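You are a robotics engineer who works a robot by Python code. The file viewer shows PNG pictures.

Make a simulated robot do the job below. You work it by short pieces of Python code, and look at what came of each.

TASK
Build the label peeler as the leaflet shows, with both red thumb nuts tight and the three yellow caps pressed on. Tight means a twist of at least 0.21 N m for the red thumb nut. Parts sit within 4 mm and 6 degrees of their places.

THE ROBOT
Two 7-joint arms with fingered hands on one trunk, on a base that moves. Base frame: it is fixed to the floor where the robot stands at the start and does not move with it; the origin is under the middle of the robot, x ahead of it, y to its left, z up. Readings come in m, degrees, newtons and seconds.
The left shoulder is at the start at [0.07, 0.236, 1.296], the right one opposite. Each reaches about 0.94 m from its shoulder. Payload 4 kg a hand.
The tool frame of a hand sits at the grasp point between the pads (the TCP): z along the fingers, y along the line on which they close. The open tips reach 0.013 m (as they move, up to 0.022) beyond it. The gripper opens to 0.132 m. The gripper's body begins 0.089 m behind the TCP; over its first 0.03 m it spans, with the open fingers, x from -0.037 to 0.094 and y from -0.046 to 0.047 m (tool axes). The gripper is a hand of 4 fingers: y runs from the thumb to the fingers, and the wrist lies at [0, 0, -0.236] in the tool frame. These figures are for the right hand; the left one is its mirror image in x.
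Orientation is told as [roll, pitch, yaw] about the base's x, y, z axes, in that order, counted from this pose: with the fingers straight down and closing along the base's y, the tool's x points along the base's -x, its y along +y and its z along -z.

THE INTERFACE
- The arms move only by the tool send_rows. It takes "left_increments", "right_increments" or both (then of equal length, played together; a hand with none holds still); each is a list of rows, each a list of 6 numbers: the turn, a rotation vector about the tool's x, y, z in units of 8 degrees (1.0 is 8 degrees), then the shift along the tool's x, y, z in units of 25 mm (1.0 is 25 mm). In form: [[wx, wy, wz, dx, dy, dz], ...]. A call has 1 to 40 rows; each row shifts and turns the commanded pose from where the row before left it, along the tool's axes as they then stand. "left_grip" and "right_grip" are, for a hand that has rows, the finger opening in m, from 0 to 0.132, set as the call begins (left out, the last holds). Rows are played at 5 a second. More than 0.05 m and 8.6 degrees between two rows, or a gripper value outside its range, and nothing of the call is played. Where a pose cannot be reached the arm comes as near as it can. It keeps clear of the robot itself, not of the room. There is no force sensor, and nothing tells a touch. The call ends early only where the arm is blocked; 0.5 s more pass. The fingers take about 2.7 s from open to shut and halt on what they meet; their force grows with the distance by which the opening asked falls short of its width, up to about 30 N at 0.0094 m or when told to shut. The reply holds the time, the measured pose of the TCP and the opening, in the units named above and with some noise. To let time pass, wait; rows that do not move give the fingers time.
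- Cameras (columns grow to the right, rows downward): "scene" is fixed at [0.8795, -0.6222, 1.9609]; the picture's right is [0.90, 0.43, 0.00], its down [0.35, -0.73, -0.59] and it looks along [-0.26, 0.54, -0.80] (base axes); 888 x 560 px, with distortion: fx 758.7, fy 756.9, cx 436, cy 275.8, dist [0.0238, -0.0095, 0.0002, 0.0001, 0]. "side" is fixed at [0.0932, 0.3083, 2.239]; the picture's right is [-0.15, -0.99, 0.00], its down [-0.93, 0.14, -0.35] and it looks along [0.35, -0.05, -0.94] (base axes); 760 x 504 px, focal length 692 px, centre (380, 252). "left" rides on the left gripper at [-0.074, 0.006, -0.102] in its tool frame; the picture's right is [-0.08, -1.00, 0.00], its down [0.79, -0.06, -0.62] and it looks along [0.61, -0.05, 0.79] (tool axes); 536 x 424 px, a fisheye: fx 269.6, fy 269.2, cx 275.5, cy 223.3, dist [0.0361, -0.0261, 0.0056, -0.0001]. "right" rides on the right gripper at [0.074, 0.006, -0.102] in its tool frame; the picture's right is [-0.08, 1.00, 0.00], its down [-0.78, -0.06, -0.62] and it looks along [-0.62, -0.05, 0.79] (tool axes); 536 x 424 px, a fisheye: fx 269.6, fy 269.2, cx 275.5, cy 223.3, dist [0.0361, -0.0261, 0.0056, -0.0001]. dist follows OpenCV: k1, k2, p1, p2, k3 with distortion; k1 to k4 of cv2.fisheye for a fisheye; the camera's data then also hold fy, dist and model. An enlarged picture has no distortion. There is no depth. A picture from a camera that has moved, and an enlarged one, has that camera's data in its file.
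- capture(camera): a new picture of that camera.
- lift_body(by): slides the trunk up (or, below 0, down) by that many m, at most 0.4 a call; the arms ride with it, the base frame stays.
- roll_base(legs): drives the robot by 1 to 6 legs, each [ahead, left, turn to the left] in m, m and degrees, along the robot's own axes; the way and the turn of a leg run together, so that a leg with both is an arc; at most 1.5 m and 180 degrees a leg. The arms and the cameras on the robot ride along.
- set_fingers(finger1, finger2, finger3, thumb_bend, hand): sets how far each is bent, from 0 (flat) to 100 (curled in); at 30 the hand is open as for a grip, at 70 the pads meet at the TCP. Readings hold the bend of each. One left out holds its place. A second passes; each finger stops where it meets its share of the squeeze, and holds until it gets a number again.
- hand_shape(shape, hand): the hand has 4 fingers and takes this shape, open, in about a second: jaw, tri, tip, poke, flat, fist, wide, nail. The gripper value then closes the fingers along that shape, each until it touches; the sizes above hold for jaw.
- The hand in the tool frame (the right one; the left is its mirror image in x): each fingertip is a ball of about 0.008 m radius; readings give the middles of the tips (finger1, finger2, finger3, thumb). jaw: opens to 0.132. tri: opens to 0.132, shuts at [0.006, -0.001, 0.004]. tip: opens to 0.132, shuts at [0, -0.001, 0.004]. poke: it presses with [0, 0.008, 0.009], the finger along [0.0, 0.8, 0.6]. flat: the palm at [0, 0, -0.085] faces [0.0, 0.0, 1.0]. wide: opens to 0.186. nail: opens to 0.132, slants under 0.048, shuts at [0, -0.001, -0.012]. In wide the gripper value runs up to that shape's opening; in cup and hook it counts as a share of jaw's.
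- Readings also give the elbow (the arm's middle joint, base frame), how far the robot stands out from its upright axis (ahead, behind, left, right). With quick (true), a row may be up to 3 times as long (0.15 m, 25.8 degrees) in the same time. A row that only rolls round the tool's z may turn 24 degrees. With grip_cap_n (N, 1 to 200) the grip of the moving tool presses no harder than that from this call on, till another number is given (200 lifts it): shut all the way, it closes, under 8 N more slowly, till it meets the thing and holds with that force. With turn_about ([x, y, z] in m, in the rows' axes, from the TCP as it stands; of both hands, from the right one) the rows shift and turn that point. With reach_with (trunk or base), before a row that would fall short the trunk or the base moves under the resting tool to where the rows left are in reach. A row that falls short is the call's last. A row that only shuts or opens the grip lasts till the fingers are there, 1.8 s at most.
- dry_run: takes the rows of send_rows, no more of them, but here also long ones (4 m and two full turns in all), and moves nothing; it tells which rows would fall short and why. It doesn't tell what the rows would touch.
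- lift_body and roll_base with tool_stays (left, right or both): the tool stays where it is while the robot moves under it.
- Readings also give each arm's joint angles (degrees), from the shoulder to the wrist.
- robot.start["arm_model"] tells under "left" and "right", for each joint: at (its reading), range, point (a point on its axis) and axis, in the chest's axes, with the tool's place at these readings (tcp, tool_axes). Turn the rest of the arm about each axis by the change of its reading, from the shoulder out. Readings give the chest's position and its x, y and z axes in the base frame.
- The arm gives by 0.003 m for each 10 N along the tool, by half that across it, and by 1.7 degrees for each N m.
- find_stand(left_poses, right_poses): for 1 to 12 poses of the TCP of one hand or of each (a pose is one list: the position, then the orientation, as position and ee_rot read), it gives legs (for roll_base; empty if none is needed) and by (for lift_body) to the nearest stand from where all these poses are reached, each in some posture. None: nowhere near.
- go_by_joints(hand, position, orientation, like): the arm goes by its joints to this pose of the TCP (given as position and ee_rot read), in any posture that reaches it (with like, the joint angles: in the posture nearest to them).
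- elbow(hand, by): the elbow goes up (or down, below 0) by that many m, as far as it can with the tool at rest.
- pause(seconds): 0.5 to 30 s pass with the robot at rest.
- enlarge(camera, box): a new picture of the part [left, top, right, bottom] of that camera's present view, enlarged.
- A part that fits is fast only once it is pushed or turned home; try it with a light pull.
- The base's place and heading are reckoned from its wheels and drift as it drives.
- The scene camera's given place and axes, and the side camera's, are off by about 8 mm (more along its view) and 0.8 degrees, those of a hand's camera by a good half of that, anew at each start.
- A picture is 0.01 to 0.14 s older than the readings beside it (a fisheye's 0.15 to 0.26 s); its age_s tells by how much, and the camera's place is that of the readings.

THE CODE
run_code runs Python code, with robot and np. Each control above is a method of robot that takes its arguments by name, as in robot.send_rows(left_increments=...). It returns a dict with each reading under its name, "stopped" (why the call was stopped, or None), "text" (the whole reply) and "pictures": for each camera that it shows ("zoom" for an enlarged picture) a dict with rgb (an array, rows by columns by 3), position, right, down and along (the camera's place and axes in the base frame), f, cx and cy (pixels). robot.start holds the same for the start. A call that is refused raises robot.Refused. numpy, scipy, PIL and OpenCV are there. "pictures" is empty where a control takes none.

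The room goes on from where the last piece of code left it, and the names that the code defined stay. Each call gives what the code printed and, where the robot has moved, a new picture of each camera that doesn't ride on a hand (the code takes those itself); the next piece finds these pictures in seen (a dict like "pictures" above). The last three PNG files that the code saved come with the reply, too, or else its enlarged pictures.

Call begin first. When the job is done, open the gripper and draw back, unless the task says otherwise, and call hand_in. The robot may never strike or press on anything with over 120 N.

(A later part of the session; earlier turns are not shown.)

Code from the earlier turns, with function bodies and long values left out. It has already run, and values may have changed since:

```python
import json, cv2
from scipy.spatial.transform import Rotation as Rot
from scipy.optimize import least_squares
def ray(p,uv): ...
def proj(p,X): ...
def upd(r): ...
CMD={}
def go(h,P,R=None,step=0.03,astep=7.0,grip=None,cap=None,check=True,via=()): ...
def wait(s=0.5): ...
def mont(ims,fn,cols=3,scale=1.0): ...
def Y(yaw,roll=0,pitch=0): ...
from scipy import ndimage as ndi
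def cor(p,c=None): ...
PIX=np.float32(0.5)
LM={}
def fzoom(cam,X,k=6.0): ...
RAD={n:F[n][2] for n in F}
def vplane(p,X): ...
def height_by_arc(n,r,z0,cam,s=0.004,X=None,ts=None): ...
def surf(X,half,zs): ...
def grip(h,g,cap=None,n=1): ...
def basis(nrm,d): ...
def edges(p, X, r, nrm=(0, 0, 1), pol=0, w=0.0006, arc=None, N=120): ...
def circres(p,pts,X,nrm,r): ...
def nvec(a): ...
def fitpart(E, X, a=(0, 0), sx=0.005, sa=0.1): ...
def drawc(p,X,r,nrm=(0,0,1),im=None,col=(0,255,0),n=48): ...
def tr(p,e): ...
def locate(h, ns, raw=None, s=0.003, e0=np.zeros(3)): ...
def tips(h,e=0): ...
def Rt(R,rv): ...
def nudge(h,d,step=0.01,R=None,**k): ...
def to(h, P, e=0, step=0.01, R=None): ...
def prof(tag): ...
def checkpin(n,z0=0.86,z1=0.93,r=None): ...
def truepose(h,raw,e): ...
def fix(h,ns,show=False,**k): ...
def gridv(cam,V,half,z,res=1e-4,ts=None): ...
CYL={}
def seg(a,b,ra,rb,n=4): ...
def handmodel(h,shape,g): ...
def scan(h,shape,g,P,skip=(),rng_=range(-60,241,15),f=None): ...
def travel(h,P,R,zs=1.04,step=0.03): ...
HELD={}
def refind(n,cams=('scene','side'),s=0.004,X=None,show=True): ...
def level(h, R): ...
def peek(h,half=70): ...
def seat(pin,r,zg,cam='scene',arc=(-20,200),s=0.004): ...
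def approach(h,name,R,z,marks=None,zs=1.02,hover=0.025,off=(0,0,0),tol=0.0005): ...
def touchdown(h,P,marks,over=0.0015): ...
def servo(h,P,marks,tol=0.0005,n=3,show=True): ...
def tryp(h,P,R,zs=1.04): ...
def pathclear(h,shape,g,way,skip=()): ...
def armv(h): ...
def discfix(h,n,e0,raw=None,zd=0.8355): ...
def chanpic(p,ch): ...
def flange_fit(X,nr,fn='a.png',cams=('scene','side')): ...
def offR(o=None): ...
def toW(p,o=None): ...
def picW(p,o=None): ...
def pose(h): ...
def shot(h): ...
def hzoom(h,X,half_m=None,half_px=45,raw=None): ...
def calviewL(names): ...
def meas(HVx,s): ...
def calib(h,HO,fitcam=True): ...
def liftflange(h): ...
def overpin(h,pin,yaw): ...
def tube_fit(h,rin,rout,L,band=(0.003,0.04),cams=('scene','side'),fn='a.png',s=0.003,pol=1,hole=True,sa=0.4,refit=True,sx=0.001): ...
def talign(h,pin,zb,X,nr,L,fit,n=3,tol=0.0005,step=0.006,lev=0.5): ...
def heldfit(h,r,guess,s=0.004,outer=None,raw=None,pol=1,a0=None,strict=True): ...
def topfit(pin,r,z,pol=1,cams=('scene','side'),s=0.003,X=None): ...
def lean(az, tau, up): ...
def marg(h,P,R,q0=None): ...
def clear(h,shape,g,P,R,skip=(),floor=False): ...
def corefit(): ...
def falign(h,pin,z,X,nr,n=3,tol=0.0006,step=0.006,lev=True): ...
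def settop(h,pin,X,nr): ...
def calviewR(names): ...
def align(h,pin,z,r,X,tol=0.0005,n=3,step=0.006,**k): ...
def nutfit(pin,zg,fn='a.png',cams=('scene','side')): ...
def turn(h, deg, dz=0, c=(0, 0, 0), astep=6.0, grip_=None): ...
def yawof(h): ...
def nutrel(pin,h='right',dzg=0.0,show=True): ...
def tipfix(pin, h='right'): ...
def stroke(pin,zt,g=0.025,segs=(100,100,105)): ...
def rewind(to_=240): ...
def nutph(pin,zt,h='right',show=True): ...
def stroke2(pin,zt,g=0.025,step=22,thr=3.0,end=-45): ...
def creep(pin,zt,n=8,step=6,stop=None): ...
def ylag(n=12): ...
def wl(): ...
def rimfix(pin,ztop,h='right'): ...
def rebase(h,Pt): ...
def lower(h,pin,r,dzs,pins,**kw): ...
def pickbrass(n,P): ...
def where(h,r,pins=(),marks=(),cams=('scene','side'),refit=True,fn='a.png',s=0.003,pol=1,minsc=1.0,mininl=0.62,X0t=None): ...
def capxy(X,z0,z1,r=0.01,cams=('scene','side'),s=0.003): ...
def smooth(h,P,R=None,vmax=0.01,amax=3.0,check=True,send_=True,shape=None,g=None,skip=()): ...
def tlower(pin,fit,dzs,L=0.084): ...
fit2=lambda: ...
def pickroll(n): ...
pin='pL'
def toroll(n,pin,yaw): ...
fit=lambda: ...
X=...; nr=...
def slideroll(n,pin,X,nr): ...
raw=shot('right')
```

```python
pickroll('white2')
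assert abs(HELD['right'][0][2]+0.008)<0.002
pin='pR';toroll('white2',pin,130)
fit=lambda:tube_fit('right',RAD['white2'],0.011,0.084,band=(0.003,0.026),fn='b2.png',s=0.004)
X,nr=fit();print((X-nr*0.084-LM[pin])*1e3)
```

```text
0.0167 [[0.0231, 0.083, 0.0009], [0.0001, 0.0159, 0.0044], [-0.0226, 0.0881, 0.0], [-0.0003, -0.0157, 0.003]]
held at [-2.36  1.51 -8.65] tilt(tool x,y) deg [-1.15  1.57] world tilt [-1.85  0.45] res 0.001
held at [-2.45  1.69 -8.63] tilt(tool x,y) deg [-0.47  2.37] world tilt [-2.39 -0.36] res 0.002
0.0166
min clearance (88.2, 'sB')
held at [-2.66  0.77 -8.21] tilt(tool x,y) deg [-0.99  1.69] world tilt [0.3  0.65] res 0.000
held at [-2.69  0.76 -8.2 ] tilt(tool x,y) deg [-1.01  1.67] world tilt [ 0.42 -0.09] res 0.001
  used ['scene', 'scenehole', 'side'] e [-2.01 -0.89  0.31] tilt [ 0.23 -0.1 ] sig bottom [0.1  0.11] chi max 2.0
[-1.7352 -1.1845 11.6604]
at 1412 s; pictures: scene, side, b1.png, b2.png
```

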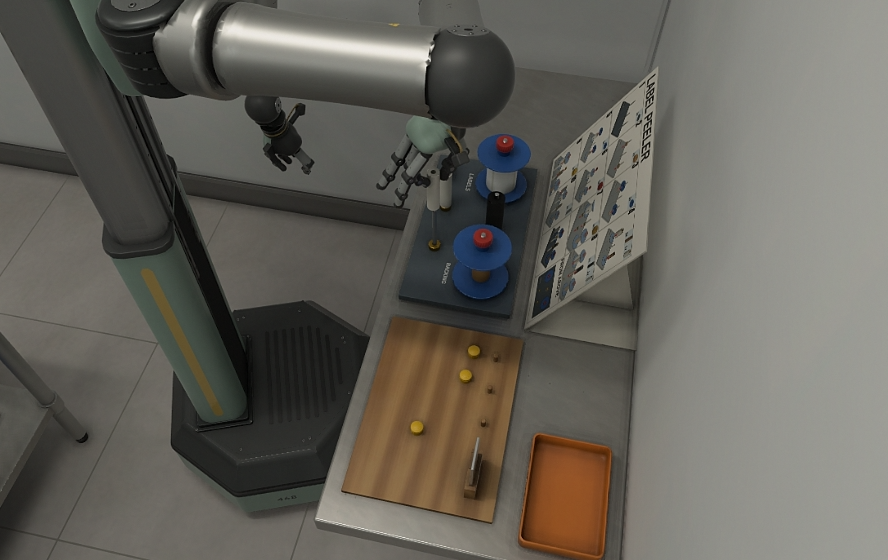

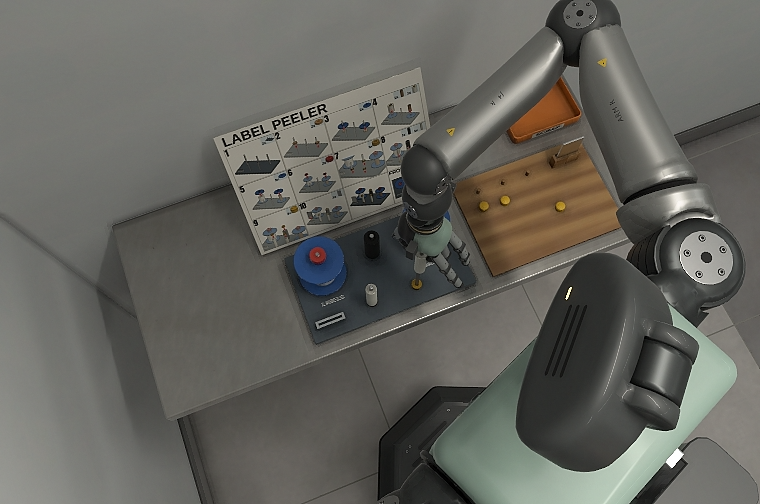

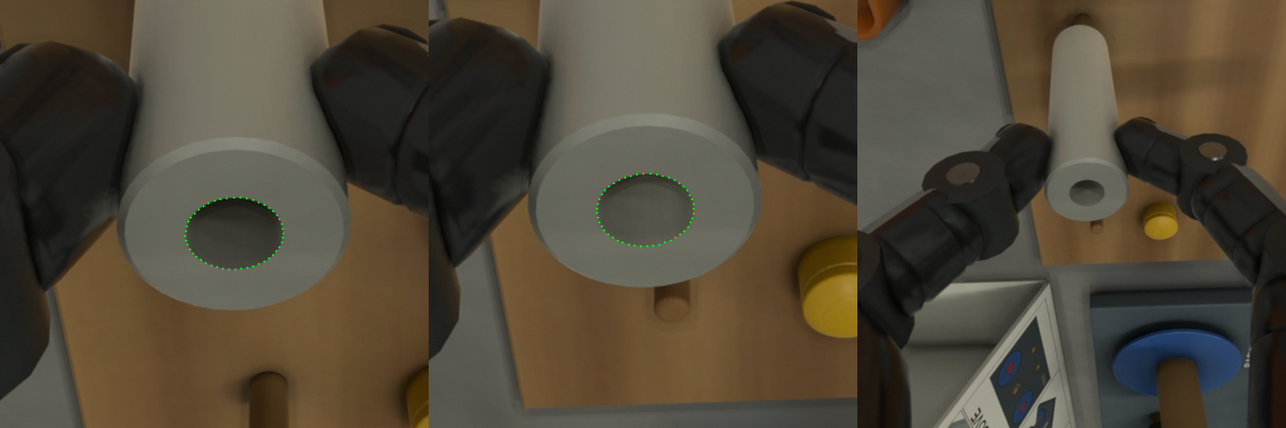

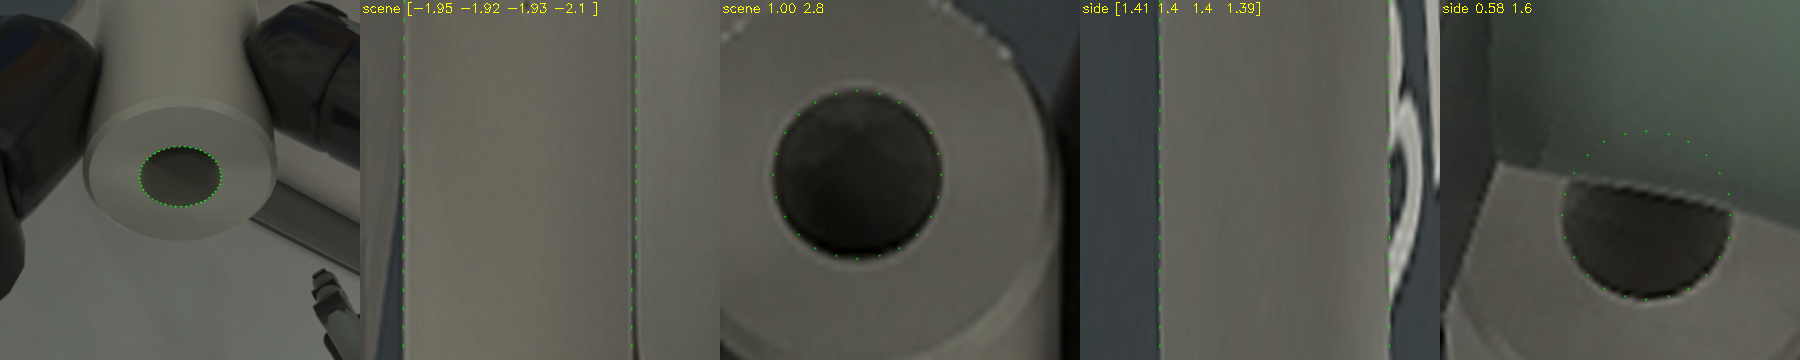

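```python
fit=lambda:tube_fit('right',RAD['white2'],0.011,0.084,band=(0.003,0.026),fn='b3.png',s=0.003)
X,nr=talign('right',pin,LM[pin][2]+0.002,X,nr,0.084,fit,tol=0.0005,lev=0.7)
if np.linalg.norm((X-nr*0.084-LM[pin])[:2])<0.0008:
    X,nr,ok=tlower(pin,fit,(0.004,0.005))
    if ok and (X-nr*0.084-LM[pin])[2]<-0.005: slideroll('white2','pR',X,nr)
```

```text
held at [-2.73  0.76 -8.17] tilt(tool x,y) deg [-0.97  1.69] world tilt [ 0.33 -0.15] res 0.001
  used ['scene', 'scenehole', 'side'] e [-1.24 -0.15  0.73] tilt [ 0.26 -0.12] sig bottom [0.1  0.11] chi max 1.2
bottom off [-0.44 -0.42 -0.33] z 0.9541
held at [-2.7   0.76 -8.2 ] tilt(tool x,y) deg [-0.99  1.64] world tilt [ 0.34 -0.12] res 0.001
  used ['scene', 'scenehole', 'side'] e [-1.35 -0.09  0.53] tilt [ 0.22 -0.07] sig bottom [0.1  0.11] chi max 1.3
bottom off [-0.35 -0.44 -0.3 ] z 0.9541
held at [-2.69  0.76 -8.21] tilt(tool x,y) deg [-1.03  1.66] world tilt [ 0.18 -0.18] res 0.001
  used ['scene', 'scenehole', 'side'] e [-1.4  -0.98 -0.61] tilt [ 0.29 -0.14] sig bottom [0.1  0.11] chi max 1.4
bottom off [0.19 0.81 0.11] z 0.9545
at 1415 s; pictures: scene, side, b3.png
```

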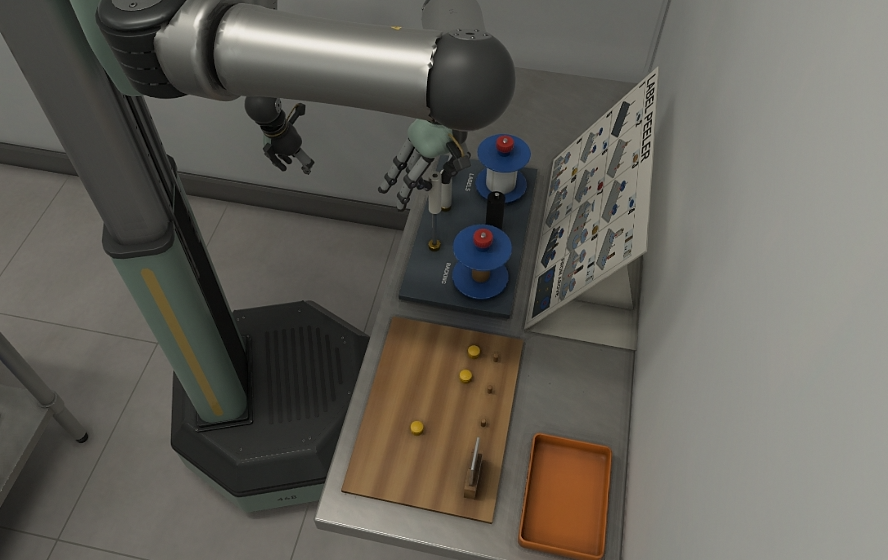

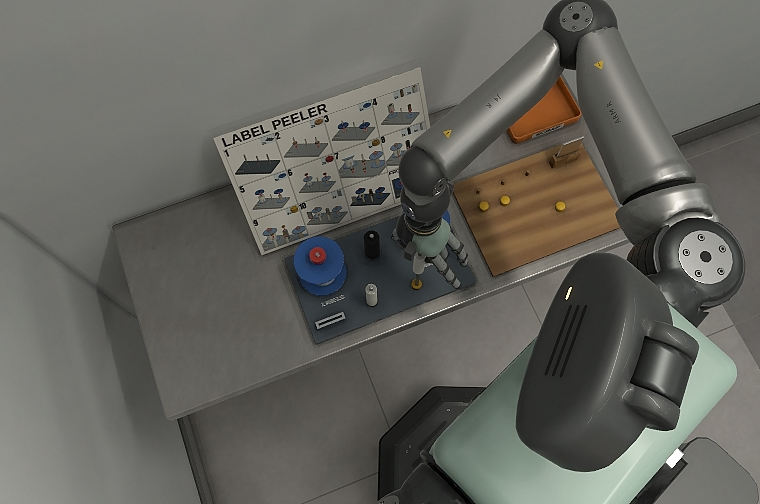

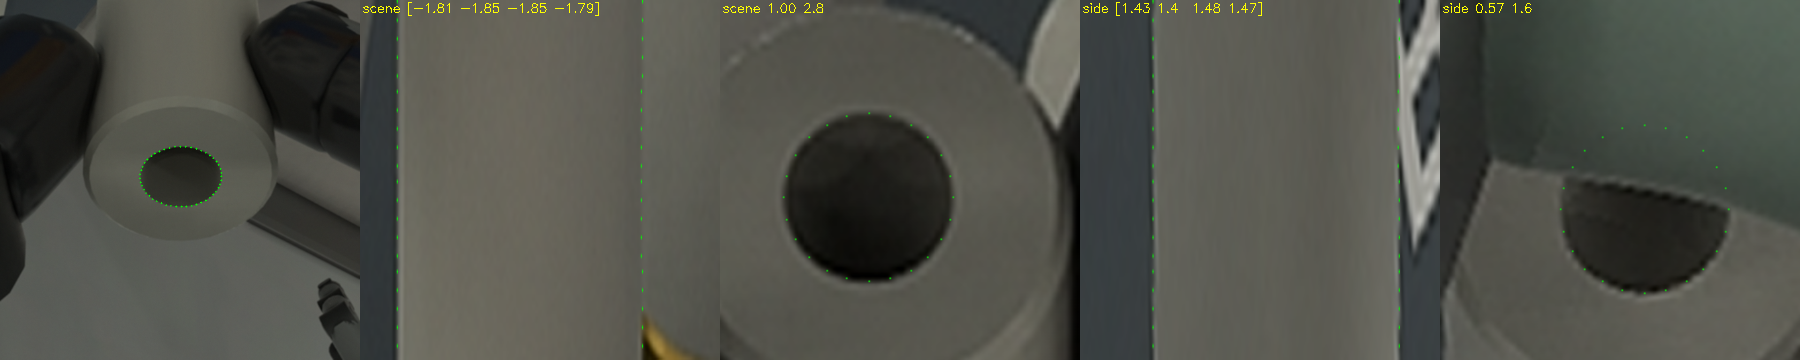

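```python
nudge('right',[0,-0.0005,0])
X,nr,ok=tlower(pin,fit,(0.004,0.005))
if ok and (X-nr*0.084-LM[pin])[2]<-0.005: slideroll('white2','pR',X,nr)
```

```text
held at [-2.73  0.76 -8.17] tilt(tool x,y) deg [-0.97  1.69] world tilt [ 0.43 -0.23] res 0.001
  used ['scene', 'scenehole', 'side'] e [ 0.44 -0.11 -0.24] tilt [ 0.3  -0.21] sig bottom [0.1  0.11] chi max 0.5
   bottom [-0.47 -0.23 -1.93]
held at [-2.74  0.75 -8.16] tilt(tool x,y) deg [-0.95  1.63] world tilt [ 0.36 -0.19] res 0.000
  used ['scene', 'scenehole', 'side'] e [-0.49 -0.67 -0.05] tilt [ 0.23 -0.14] sig bottom [0.1  0.11] chi max 0.7
   bottom [-0.47  0.34 -6.89]
min clearance (48.8, 'topB')
held at [-2.76  0.39 -8.34] tilt(tool x,y) deg [-0.46  1.07] world tilt [ 0.73 -0.12] res 0.002
  used ['prior', 'scene'] e [-1.09 -1.96 -1.22] rot [0. 0. 0.] sig [0.35 0.74 0.89] chi [ 0.1 -0.2]
[ 1.04 -0.53 32.29] top z 0.9847
min clearance (40.1, 'topB')
[0.5152 0.1671 0.9382]
at 1432 s; pictures: scene, side, b3.png, b2.png, b1.png
```

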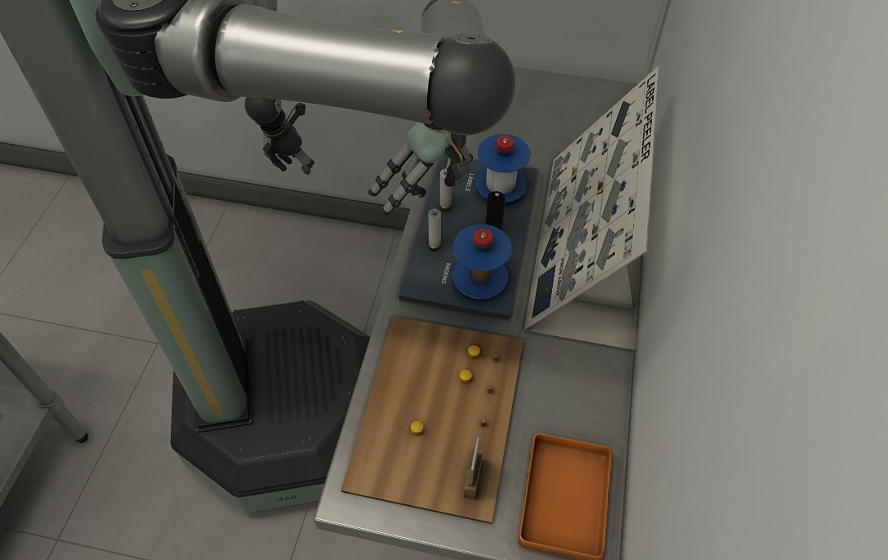

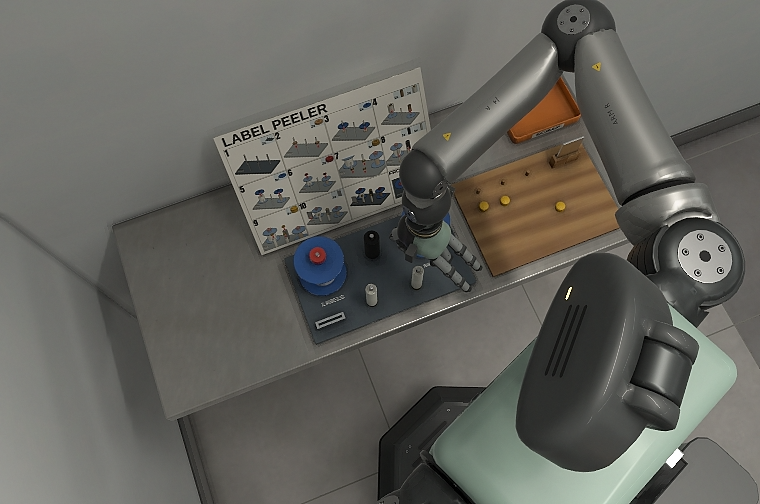

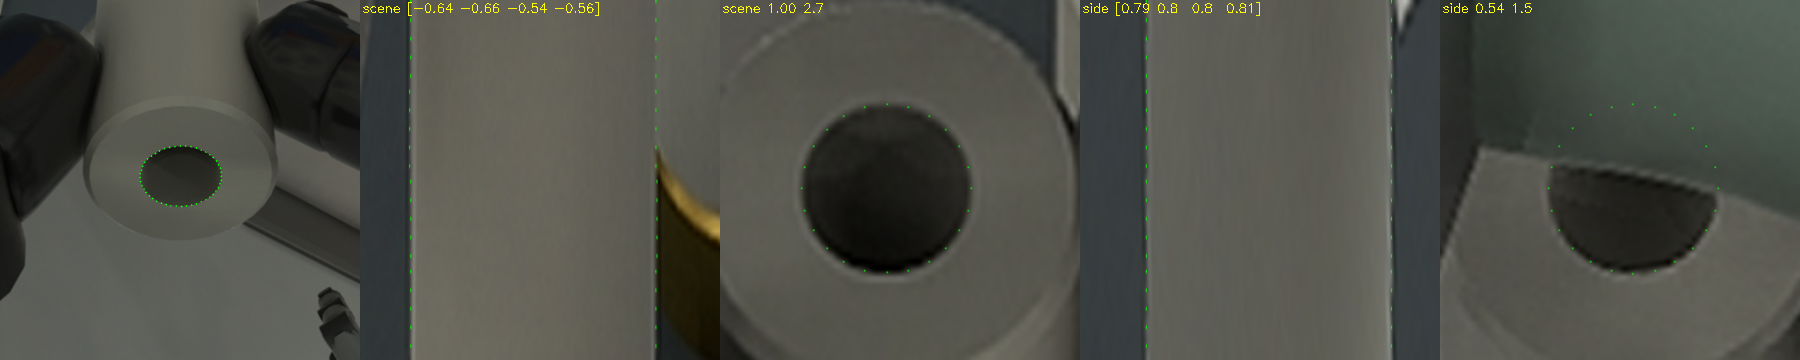

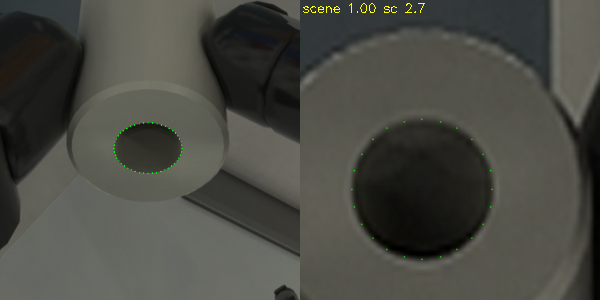

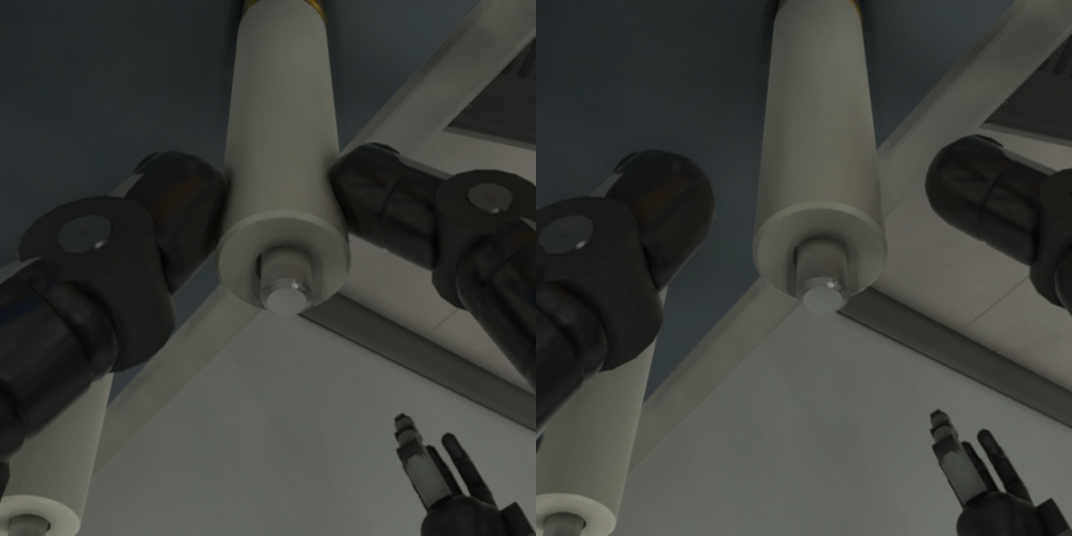

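```python
travel('right',np.r_[LM['cap3'][:2],0.885],Y(20),zs=1.02);wait()
V=[]
for pin,r in[('pM',0.0152),('pL',0.0102),('pR',0.0102)]:
    for c in('scene','side'):
        z_,lat,rr,vis=seat(pin,r+0.0004,0.9435,cam=c,arc=(190,350),s=0.003);print(pin,c,'z %.4f lat %.2f r %.2f'%(z_,lat*1e3,rr*1e3));V.append(vis)
mont(V,'b1.png',6)
raw=shot('right')
def crop(p,X,half,k=3):
    uv=proj(cor(p),X);x,y=int(uv[0]),int(uv[1]);return cv2.resize(p['rgb'][max(0,y-half):y+half,max(0,x-half):x+half],None,fx=k,fy=k,interpolation=cv2.INTER_CUBIC)
Xc=np.r_[LM['cap3'][:2],0.848]
mont([hzoom('right',Xc,raw=raw)['rgb'],crop(fzoom('scene',Xc),Xc,70,3.8),hzoom('right',np.r_[LM['cap2'][:2],0.848],raw=raw)['rgb']],'b2.png',3)
```

```text
pM scene z 0.9430 lat -0.17 r 15.92
pM side z 0.9413 lat -0.45 r 15.89
pL scene z 0.9432 lat -0.25 r 10.99
pL side z 0.9405 lat -0.43 r 10.99
pR scene z 0.9430 lat 0.09 r 10.95
pR side z 0.9416 lat -0.30 r 10.99
at 1438 s; pictures: scene, side, b1.png, b2.png
```

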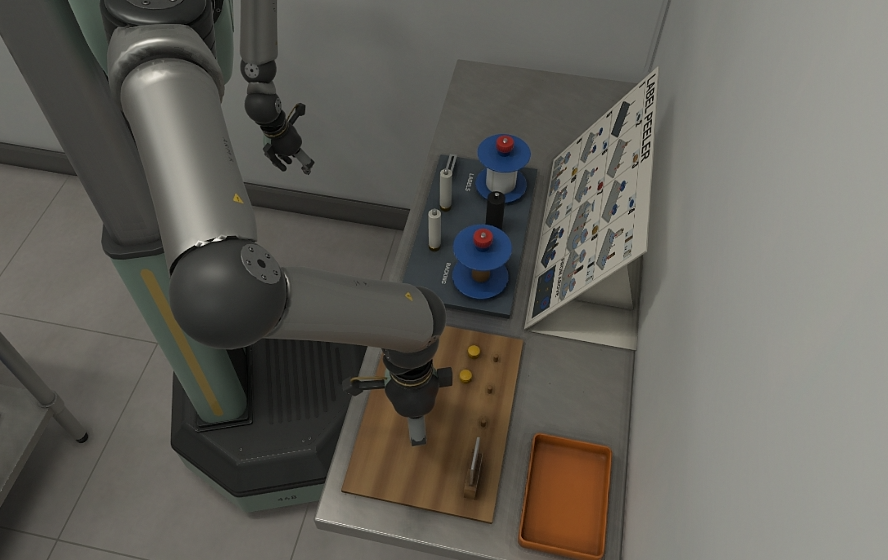

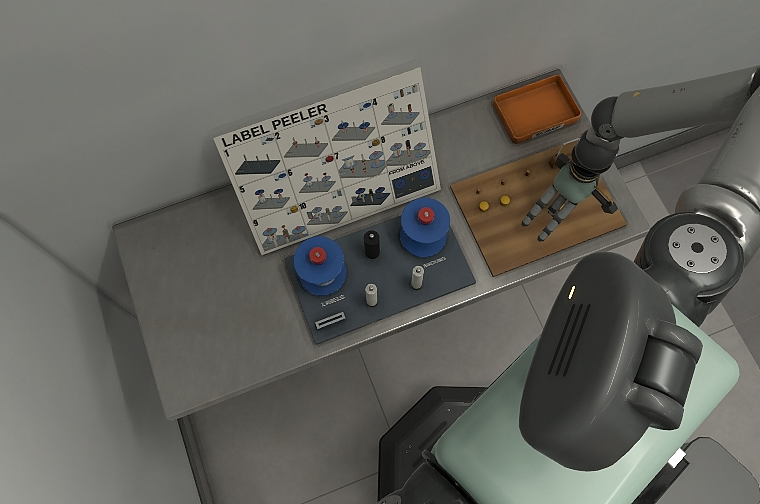

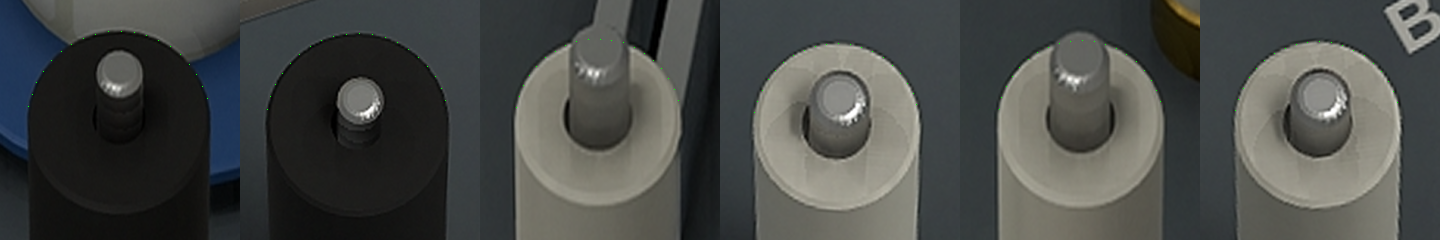

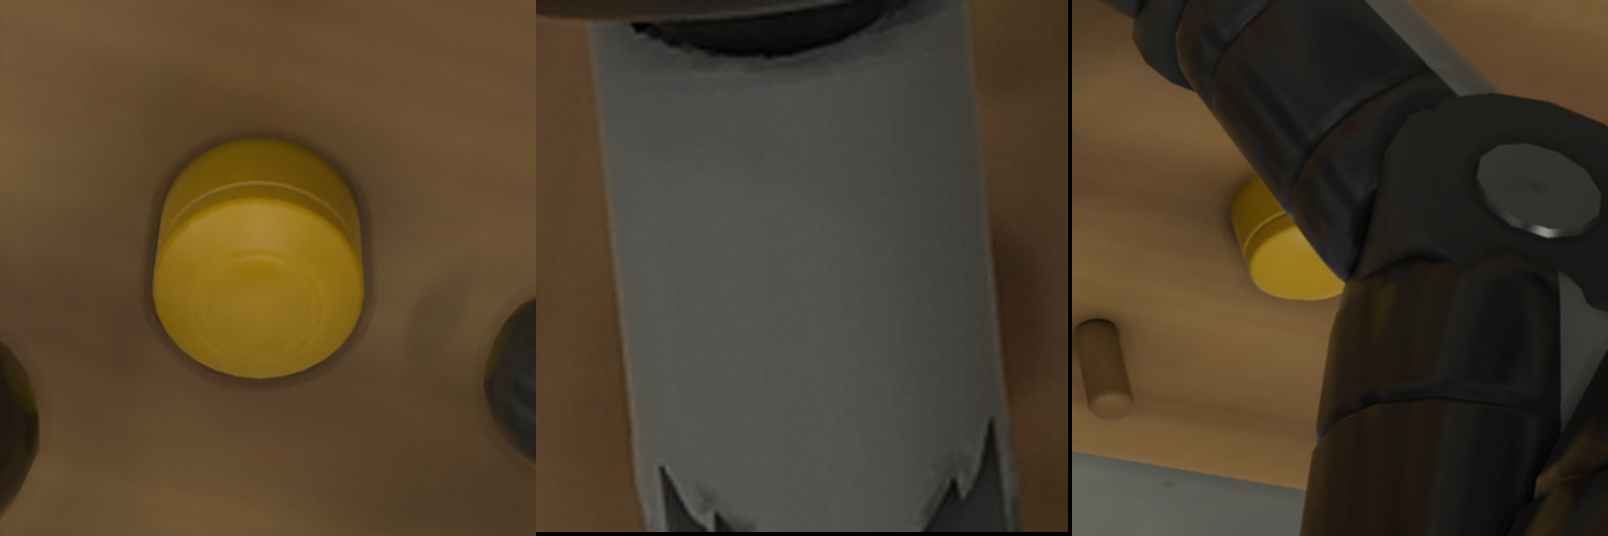

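```python
LM['cap1'][:2]=[0.6633,-0.0104];LM['cap2'][:2]=[0.6685,-0.0588];LM['cap3'][:2]=[0.6336,-0.1742]
def unroll(p,C,r,z0,z1,res=5e-5,span=70):
    ex,d=vplane(p,C);a0=np.arctan2(-d[1],-d[0]);an=a0+np.radians(np.linspace(-span,span,300));zs=np.arange(z1,z0,-res)
    W=np.stack([np.broadcast_to(C[0]+r*np.cos(an),(len(zs),300)),np.broadcast_to(C[1]+r*np.sin(an),(len(zs),300)),np.broadcast_to(zs[:,None],(len(zs),300))],-1)
    uv=proj(p,W.reshape(-1,3)).reshape(len(zs),-1,2).astype(np.float32)-PIX
    im=cv2.remap(p['rgb'],uv[...,0],uv[...,1],cv2.INTER_CUBIC).copy()
    for k in range(0,25,1):
        y=int((z1-(0.8413+k*0.001))/res)
        if 0<=y<len(zs): im[y,:(20 if k%5==0 else 8)]=(255,0,0)
    return im
ims=[unroll(cor(fzoom(c,np.r_[LM[n][:2],0.848])),LM[n],0.01,0.838,0.863) for n in('cap1','cap2') for c in('scene','side')]
mont(ims,'b1.png',4)
nudge('right',[0,0,0.0],R=Y(60));wait()
raw=shot('right');z=cor(hzoom('right',np.r_[LM['cap1'][:2],0.848],raw=raw));mont([raw['rgb'],z['rgb']],'b2.png',2)
```

```text
at 1440 s; pictures: scene, side, b1.png, b2.png
```

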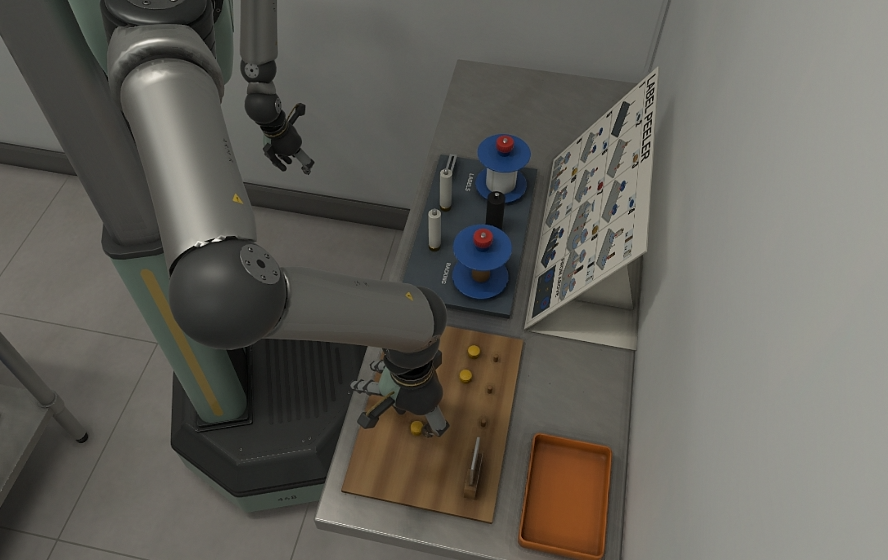

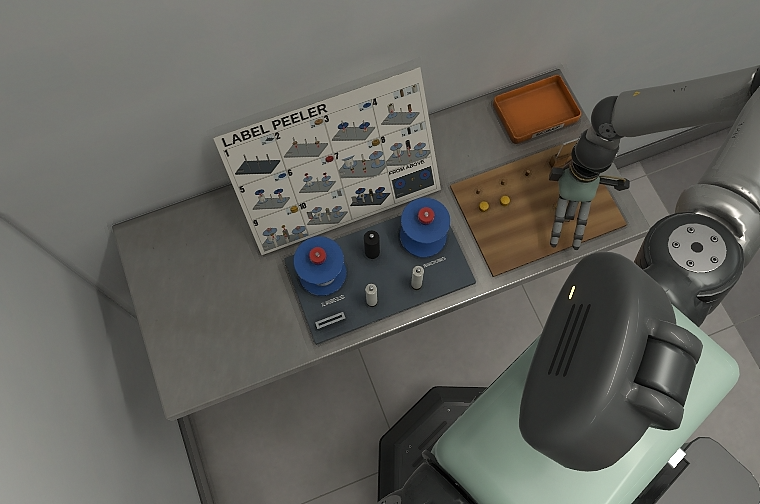

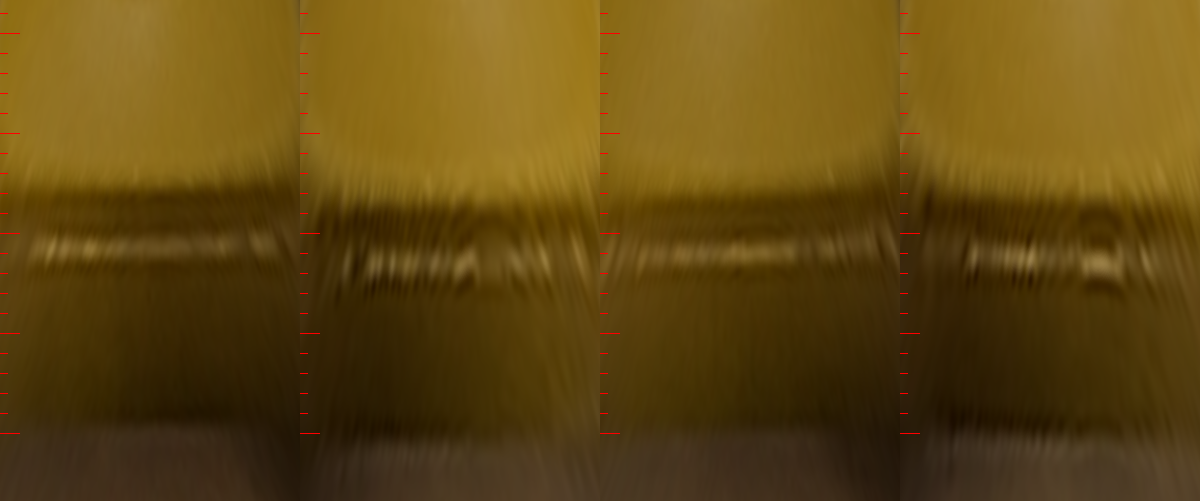

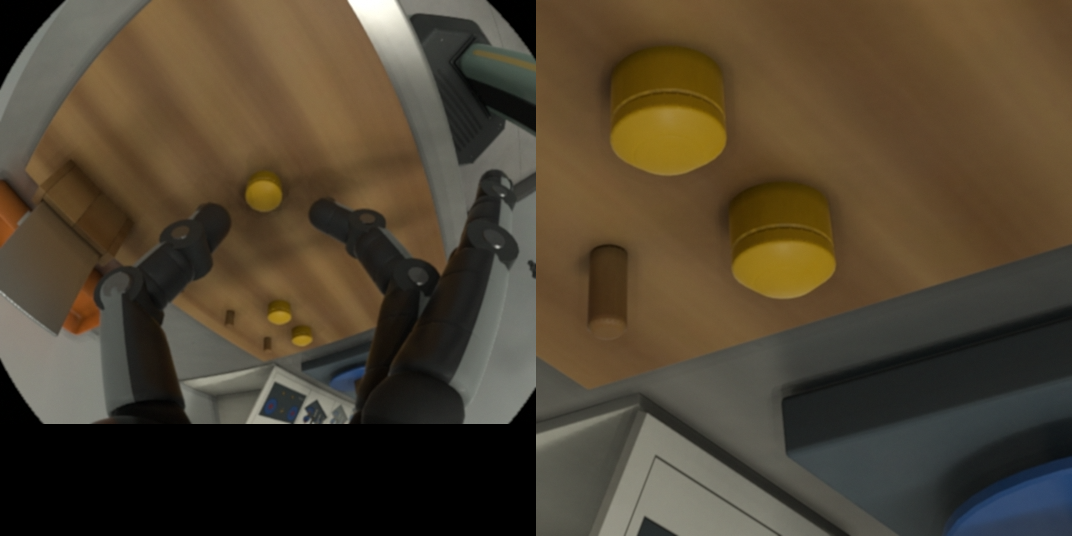

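```python
from scipy.spatial import ConvexHull
PROF=np.array([[9.7,0],[10,0.4],[10,11.8],[9.3,12.6],[5.5,14.8],[0.5,16.0]])*1e-3
_an=np.linspace(0,2*np.pi,120,endpoint=False)
def cappts(B,n,prof=None):
    prof=PROF if prof is None else prof
    e1=np.cross(n,[0,1.,0]);e1/=np.linalg.norm(e1);e2=np.cross(n,e1)
    ring=np.cos(_an)[:,None]*e1+np.sin(_an)[:,None]*e2
    return (B+prof[:,0,None,None]*ring[None]+prof[:,1,None,None]*n).reshape(-1,3)
_dirs=np.c_[np.cos(np.linspace(0,2*np.pi,360,endpoint=False)),np.sin(np.linspace(0,2*np.pi,360,endpoint=False))]
def sdist(p,B,n,pts,prof=None):
    uv=proj(p,cappts(B,n,prof));hh=(uv@_dirs.T).max(0);return (pts@_dirs.T-hh).max(1)
def pxmm(p,B): return p['f']/((B-p['position'])@p['along'])*1e-3
def yel(rgb):
    f=cv2.GaussianBlur(rgb.astype(np.float32),(0,0),1.0);return (f[...,0]+f[...,1]-2*f[...,2])/(f[...,0]+f[...,1]+12),f
def capedges(p,B,n,w=1.2,N=140):
    uv=proj(p,cappts(B,n));H=uv[ConvexHull(uv).vertices];H=np.r_[H,H[:1]];s=np.r_[0,np.cumsum(np.linalg.norm(np.diff(H,axis=0),axis=1))]
    t=np.linspace(0,s[-1],N,endpoint=False);C=np.c_[np.interp(t,s,H[:,0]),np.interp(t,s,H[:,1])];T=np.roll(C,-1,0)-np.roll(C,1,0);Nn=np.c_[T[:,1],-T[:,0]];Nn/=np.linalg.norm(Nn,axis=1)[:,None]
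    if ((C-C.mean(0))*Nn).sum()<0:Nn=-Nn
    k=pxmm(p,B);y,f=yel(p['rgb']);d=np.arange(-w*k-6,w*k+6,0.25);Q=(C[:,None]+d[None,:,None]*Nn[:,None]-PIX).astype(np.float32)
    Yp=cv2.remap(y,Q[...,0],Q[...,1],cv2.INTER_LINEAR);F=cv2.remap(f,Q[...,0],Q[...,1],cv2.INTER_LINEAR);F=F[...,0]+F[...,1]-2*F[...,2]
    out=[]
    for i in range(N):
        g=-np.gradient(ndi.gaussian_filter1d(Yp[i],3));g[:16]=0;g[-16:]=0;j=g.argmax()
        if j<=17 or j>=len(d)-18: continue
        yin,yout=Yp[i,max(j-20,0):j-10].mean(),Yp[i,j+10:j+20].mean()
        if yin<0.6 or yin-yout<0.13: continue
        g2=-np.gradient(ndi.gaussian_filter1d(F[i],3));j2=j-10+g2[j-10:j+11].argmax()
        out.append(C[i]+d[j2]*Nn[i])
    return np.array(out).reshape(-1,2)
def capdraw(p,B,n,pts,size=360):
    uv=proj(p,cappts(B,n));H=uv[ConvexHull(uv).vertices]-PIX;c=(H.min(0)+H.max(0))/2;hw=(H.max(0)-H.min(0)).max()*0.75;k=size/(2*hw)
    M=np.array([[k,0,size/2-k*c[0]],[0,k,size/2-k*c[1]]]);im=cv2.warpAffine(p['rgb'],M,(size,size),flags=cv2.INTER_CUBIC)
    cv2.polylines(im,[np.round((H-c)*k+size/2).astype(np.int32)],True,(0,120,255),1)
    for q in (pts-PIX-c)*k+size/2: cv2.circle(im,(int(round(q[0])),int(round(q[1]))),1,(0,255,0),-1)
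    return im
up=np.array([0,0,1.])
obs=[]
raw=shot('right')
for n in('cap1','cap2','cap3'):
    B=np.r_[LM[n][:2],0.8413]
    for c in('scene','side','right'):
        if n=='cap3' and c!='right': continue
        p=cor(fzoom(c,B+[0,0,.007])) if c!='right' else cor(hzoom('right',B+[0,0,.007],raw=raw))
        obs.append([p,B,capedges(p,B,up,w=2.0 if c=='right' else 1.0),c])
def mk(v): return np.array([[v[0]-0.3,0],[v[0],0.4],[v[0],v[1]],[v[0]-0.7,v[2]],[5.5,v[3]],[0.5,v[4]]])*1e-3
def res(v):
    out=[];j=5
    for p,B,pts,c in obs:
        B2=B
        if c=='right': B2=B+v[j:j+3]*1e-3;out.append(v[j:j+3]*0.2);j+=3
        out.append(sdist(p,B2,up,pts,mk(v))/pxmm(p,B)/0.05)
    return np.concatenate(out)
v0=np.r_[10,11.8,12.6,14.8,16,np.zeros(9)]
sol=least_squares(res,v0,loss='cauchy',diff_step=None,x_scale=0.1);print(np.round(sol.x,2),np.median(np.abs(sol.fun))*0.05)
PROF=mk(sol.x);j=5;V=[]
for p,B,pts,c in obs:
    if c=='right': B=B+sol.x[j:j+3]*1e-3;j+=3
    V.append(capdraw(p,B,up,pts))
mont(V,'b1.png',4)
```

```text
[ 9.83 12.02 12.64 15.21 16.48  1.73 -0.58 -0.05  1.41 -1.32  0.49  1.65 -0.76  1.23] 0.07252262392576599
at 1440 s; pictures: b1.png
```

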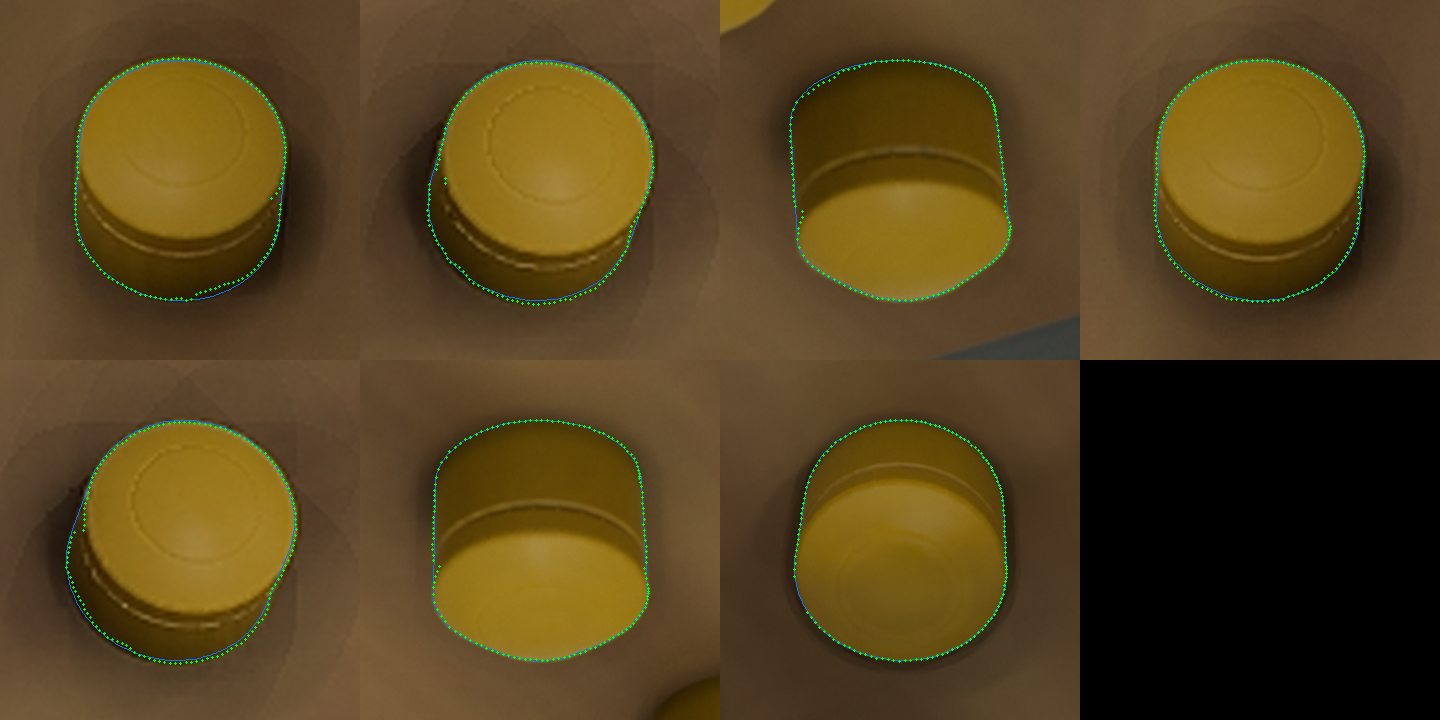

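```python
GZ,GR=0.0092,0.0098
def groove(p,B,n,w=0.0015):
    v=p['position']-B;e1=v-n*(v@n);e1/=np.linalg.norm(e1);e2=np.cross(n,e1);zs=np.arange(-w,w,2.5e-5);out=[]
    f=cv2.GaussianBlur(p['rgb'].astype(np.float32).sum(2),(0,0),1.0)
    for a in np.radians(np.linspace(-40,40,21)):
        W=B+GR*(np.cos(a)*e1+np.sin(a)*e2)+(GZ+zs)[:,None]*n;uv=proj(p,W);q=(uv-PIX).astype(np.float32)[None]
        pr=cv2.remap(f,q[...,0],q[...,1],cv2.INTER_LINEAR)[0];g=-ndi.gaussian_filter1d(pr,7,order=2,mode='nearest');j=g[12:-12].argmax()+12
        if 12<j<len(zs)-13 and g[j]>0.03: out.append(uv[j])
    return np.array(out).reshape(-1,2)
def gres(p,B,n,pts):
    if len(pts)==0: return np.zeros(0)
    D=np.array([ray(p,q) for q in pts]);C=B+GZ*n;t=((C-p['position'])@n)/(D@n);return (np.linalg.norm(p['position']+t[:,None]*D-C,axis=1)-GR)*1e3
p,B,pts,c=obs[-1];B=B+sol.x[-3:]*1e-3;g=groove(p,B,up);print(len(g),np.round(gres(p,B,up,g),2))
def capsolve(views,B,n,sB=0.003,sa=3.0,ws=(2.5,1.0,0.6),useg=True):
    # single camera frame (all views already in one frame)
    B0,a0=B.copy(),n[:2]/n[2];v=np.zeros(5)
    for w in ws:
        E=[(p,capedges(p,B,n,w=w),groove(p,B,n) if useg and w<2 else np.zeros((0,2))) for p in views]
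        def r(v):
            B_=B0+v[:3]*1e-3;n_=nvec(a0+np.radians(v[3:]))
            return np.concatenate([v[:3]*1e-3/sB,v[3:]/sa]+[np.r_[sdist(p,B_,n_,e)/pxmm(p,B_)/0.08,gres(p,B_,n_,g)/0.08] for p,e,g in E])
        s=least_squares(r,v,loss='soft_l1' if w>2 else 'cauchy',diff_step=None);v=s.x;B=B0+v[:3]*1e-3;n=nvec(a0+np.radians(v[3:]))
    return B,n,E,np.median(np.abs(s.fun[5:]))*0.08
def capfix(h,name,show=True):
    raw=shot(h);B0=np.r_[LM[name][:2],0.8413];z=cor(hzoom(h,B0+[0,0,.007],raw=raw));B,n,E,m=capsolve([z],B0,up,sB=0.0006*3,sa=3.0,ws=(3.5,1.5,0.6))
    P,R=truepose(h,raw,B0-B)
    if show: print('e',np.round((B0-B)*1e3,2),'tilt',np.round(np.degrees(n[:2]),1),'res %.3f'%m,len(E[0][1]),len(E[0][2]),'true-cmd',np.round((P-CMD[h][0])*1e3,1))
    return P,capdraw(z,B,n,np.r_[E[0][1],E[0][2]])
upd(robot.hand_shape(shape='nail',hand='right'));grip('right',0.027);wait()
scan('right','nail',0.027,np.r_[LM['cap3'][:2],0.839],skip=('cap3',))
Pt,v=capfix('right','cap3');mont([v],'b1.png',1)
```

```text
21 [ 0.05  0.12  0.07  0.08  0.11  0.09  0.08  0.1   0.11  0.09  0.09  0.12  0.08  0.09  0.13  0.1   0.06  0.08  0.01 -0.01  0.06]
-60: -10.4 white2 | -45: -2.8 cap2 | -30: 9.8 cap2 | -15: -3.0 cap2 | 0: 17.6 cap2 | 15: 42.9 cap2 | 30: 54.9 peel | 45: 44.8 stand | 60: 36.8 stand | 75: 35.4 stand | 90: 41.5 stand | 105: 39.9 white2 | 120: 43.0 white2 | 135: 30.6 peel | 150: 17.6 peel | 165: 11.8 peel | 180: 21.4 peel | 195: 35.7 stand | 210: 13.4 stand | 225: -4.1 stand | 240: -6.8 stand
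e [-1.57  0.68 -1.23] tilt [-0.2 -0.5] res 0.023 140 21 true-cmd [-3.4 -0.7 -3.5]
at 1444 s; pictures: scene, side, b1.png
```

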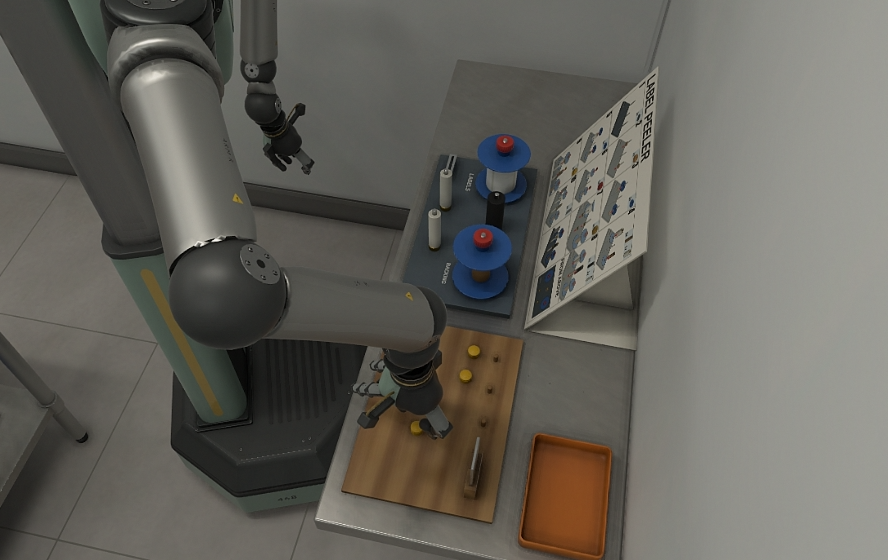

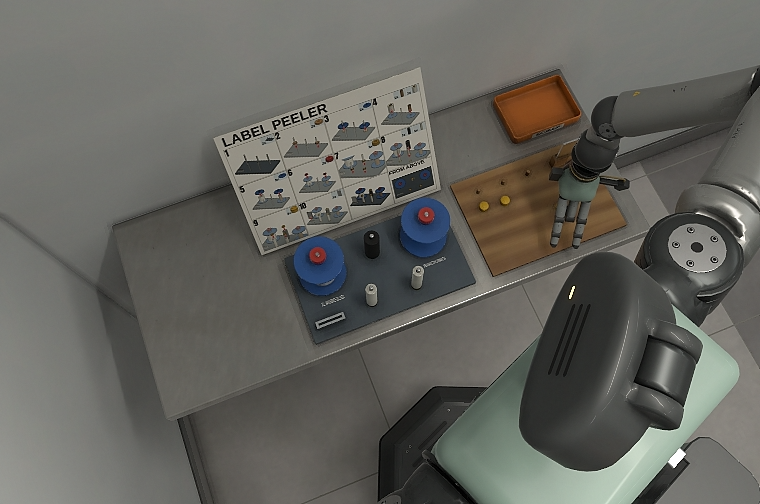

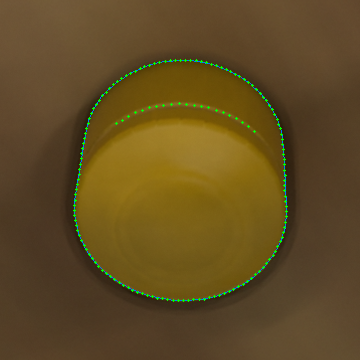

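```python
GR=0.00988
def capservo(n,R,hover=0.025,z=0.8425,zs=None):
    P=np.r_[LM[n][:2],z]+R@np.array([0.0,0.0008,0])
    if zs: travel('right',P+[0,0,hover],R,zs=zs)
    else: go('right',P+[0,0,hover],R)
    wait();Pt,v=capfix('right',n);nudge('right',P-Pt,step=0.006)
    for i in range(3):
        wait();Pt,v=capfix('right',n);d=P-Pt;print('  off',np.round(-d*1e3,2))
        if np.abs(d[:2]).max()<0.0006 and abs(d[2])<0.0012 or i==2: break
        nudge('right',d*0.75)
    return P,Pt,v
P,Pt,v=capservo('cap3',Y(30))
mont([v,hzoom('right',np.r_[LM['cap3'][:2],0.85],half_px=90)['rgb']],'b1.png',2)
```

```text
e [-0.59 -0.43 -0.7 ] tilt [-0.1 -0.1] res 0.013 140 21 true-cmd [-3.8 -1.4 -2.4]
e [ 0.69  0.17 -1.07] tilt [-0.1 -0.2] res 0.018 140 21 true-cmd [-3.2 -0.8 -2.2]
  off [0.6  0.64 0.28]
e [ 0.14  0.75 -1.23] tilt [-0.2 -0.2] res 0.016 139 21 true-cmd [-3.6 -1.  -1.8]
  off [-0.25 -0.04  0.47]
at 1448 s; pictures: scene, side, b1.png
```

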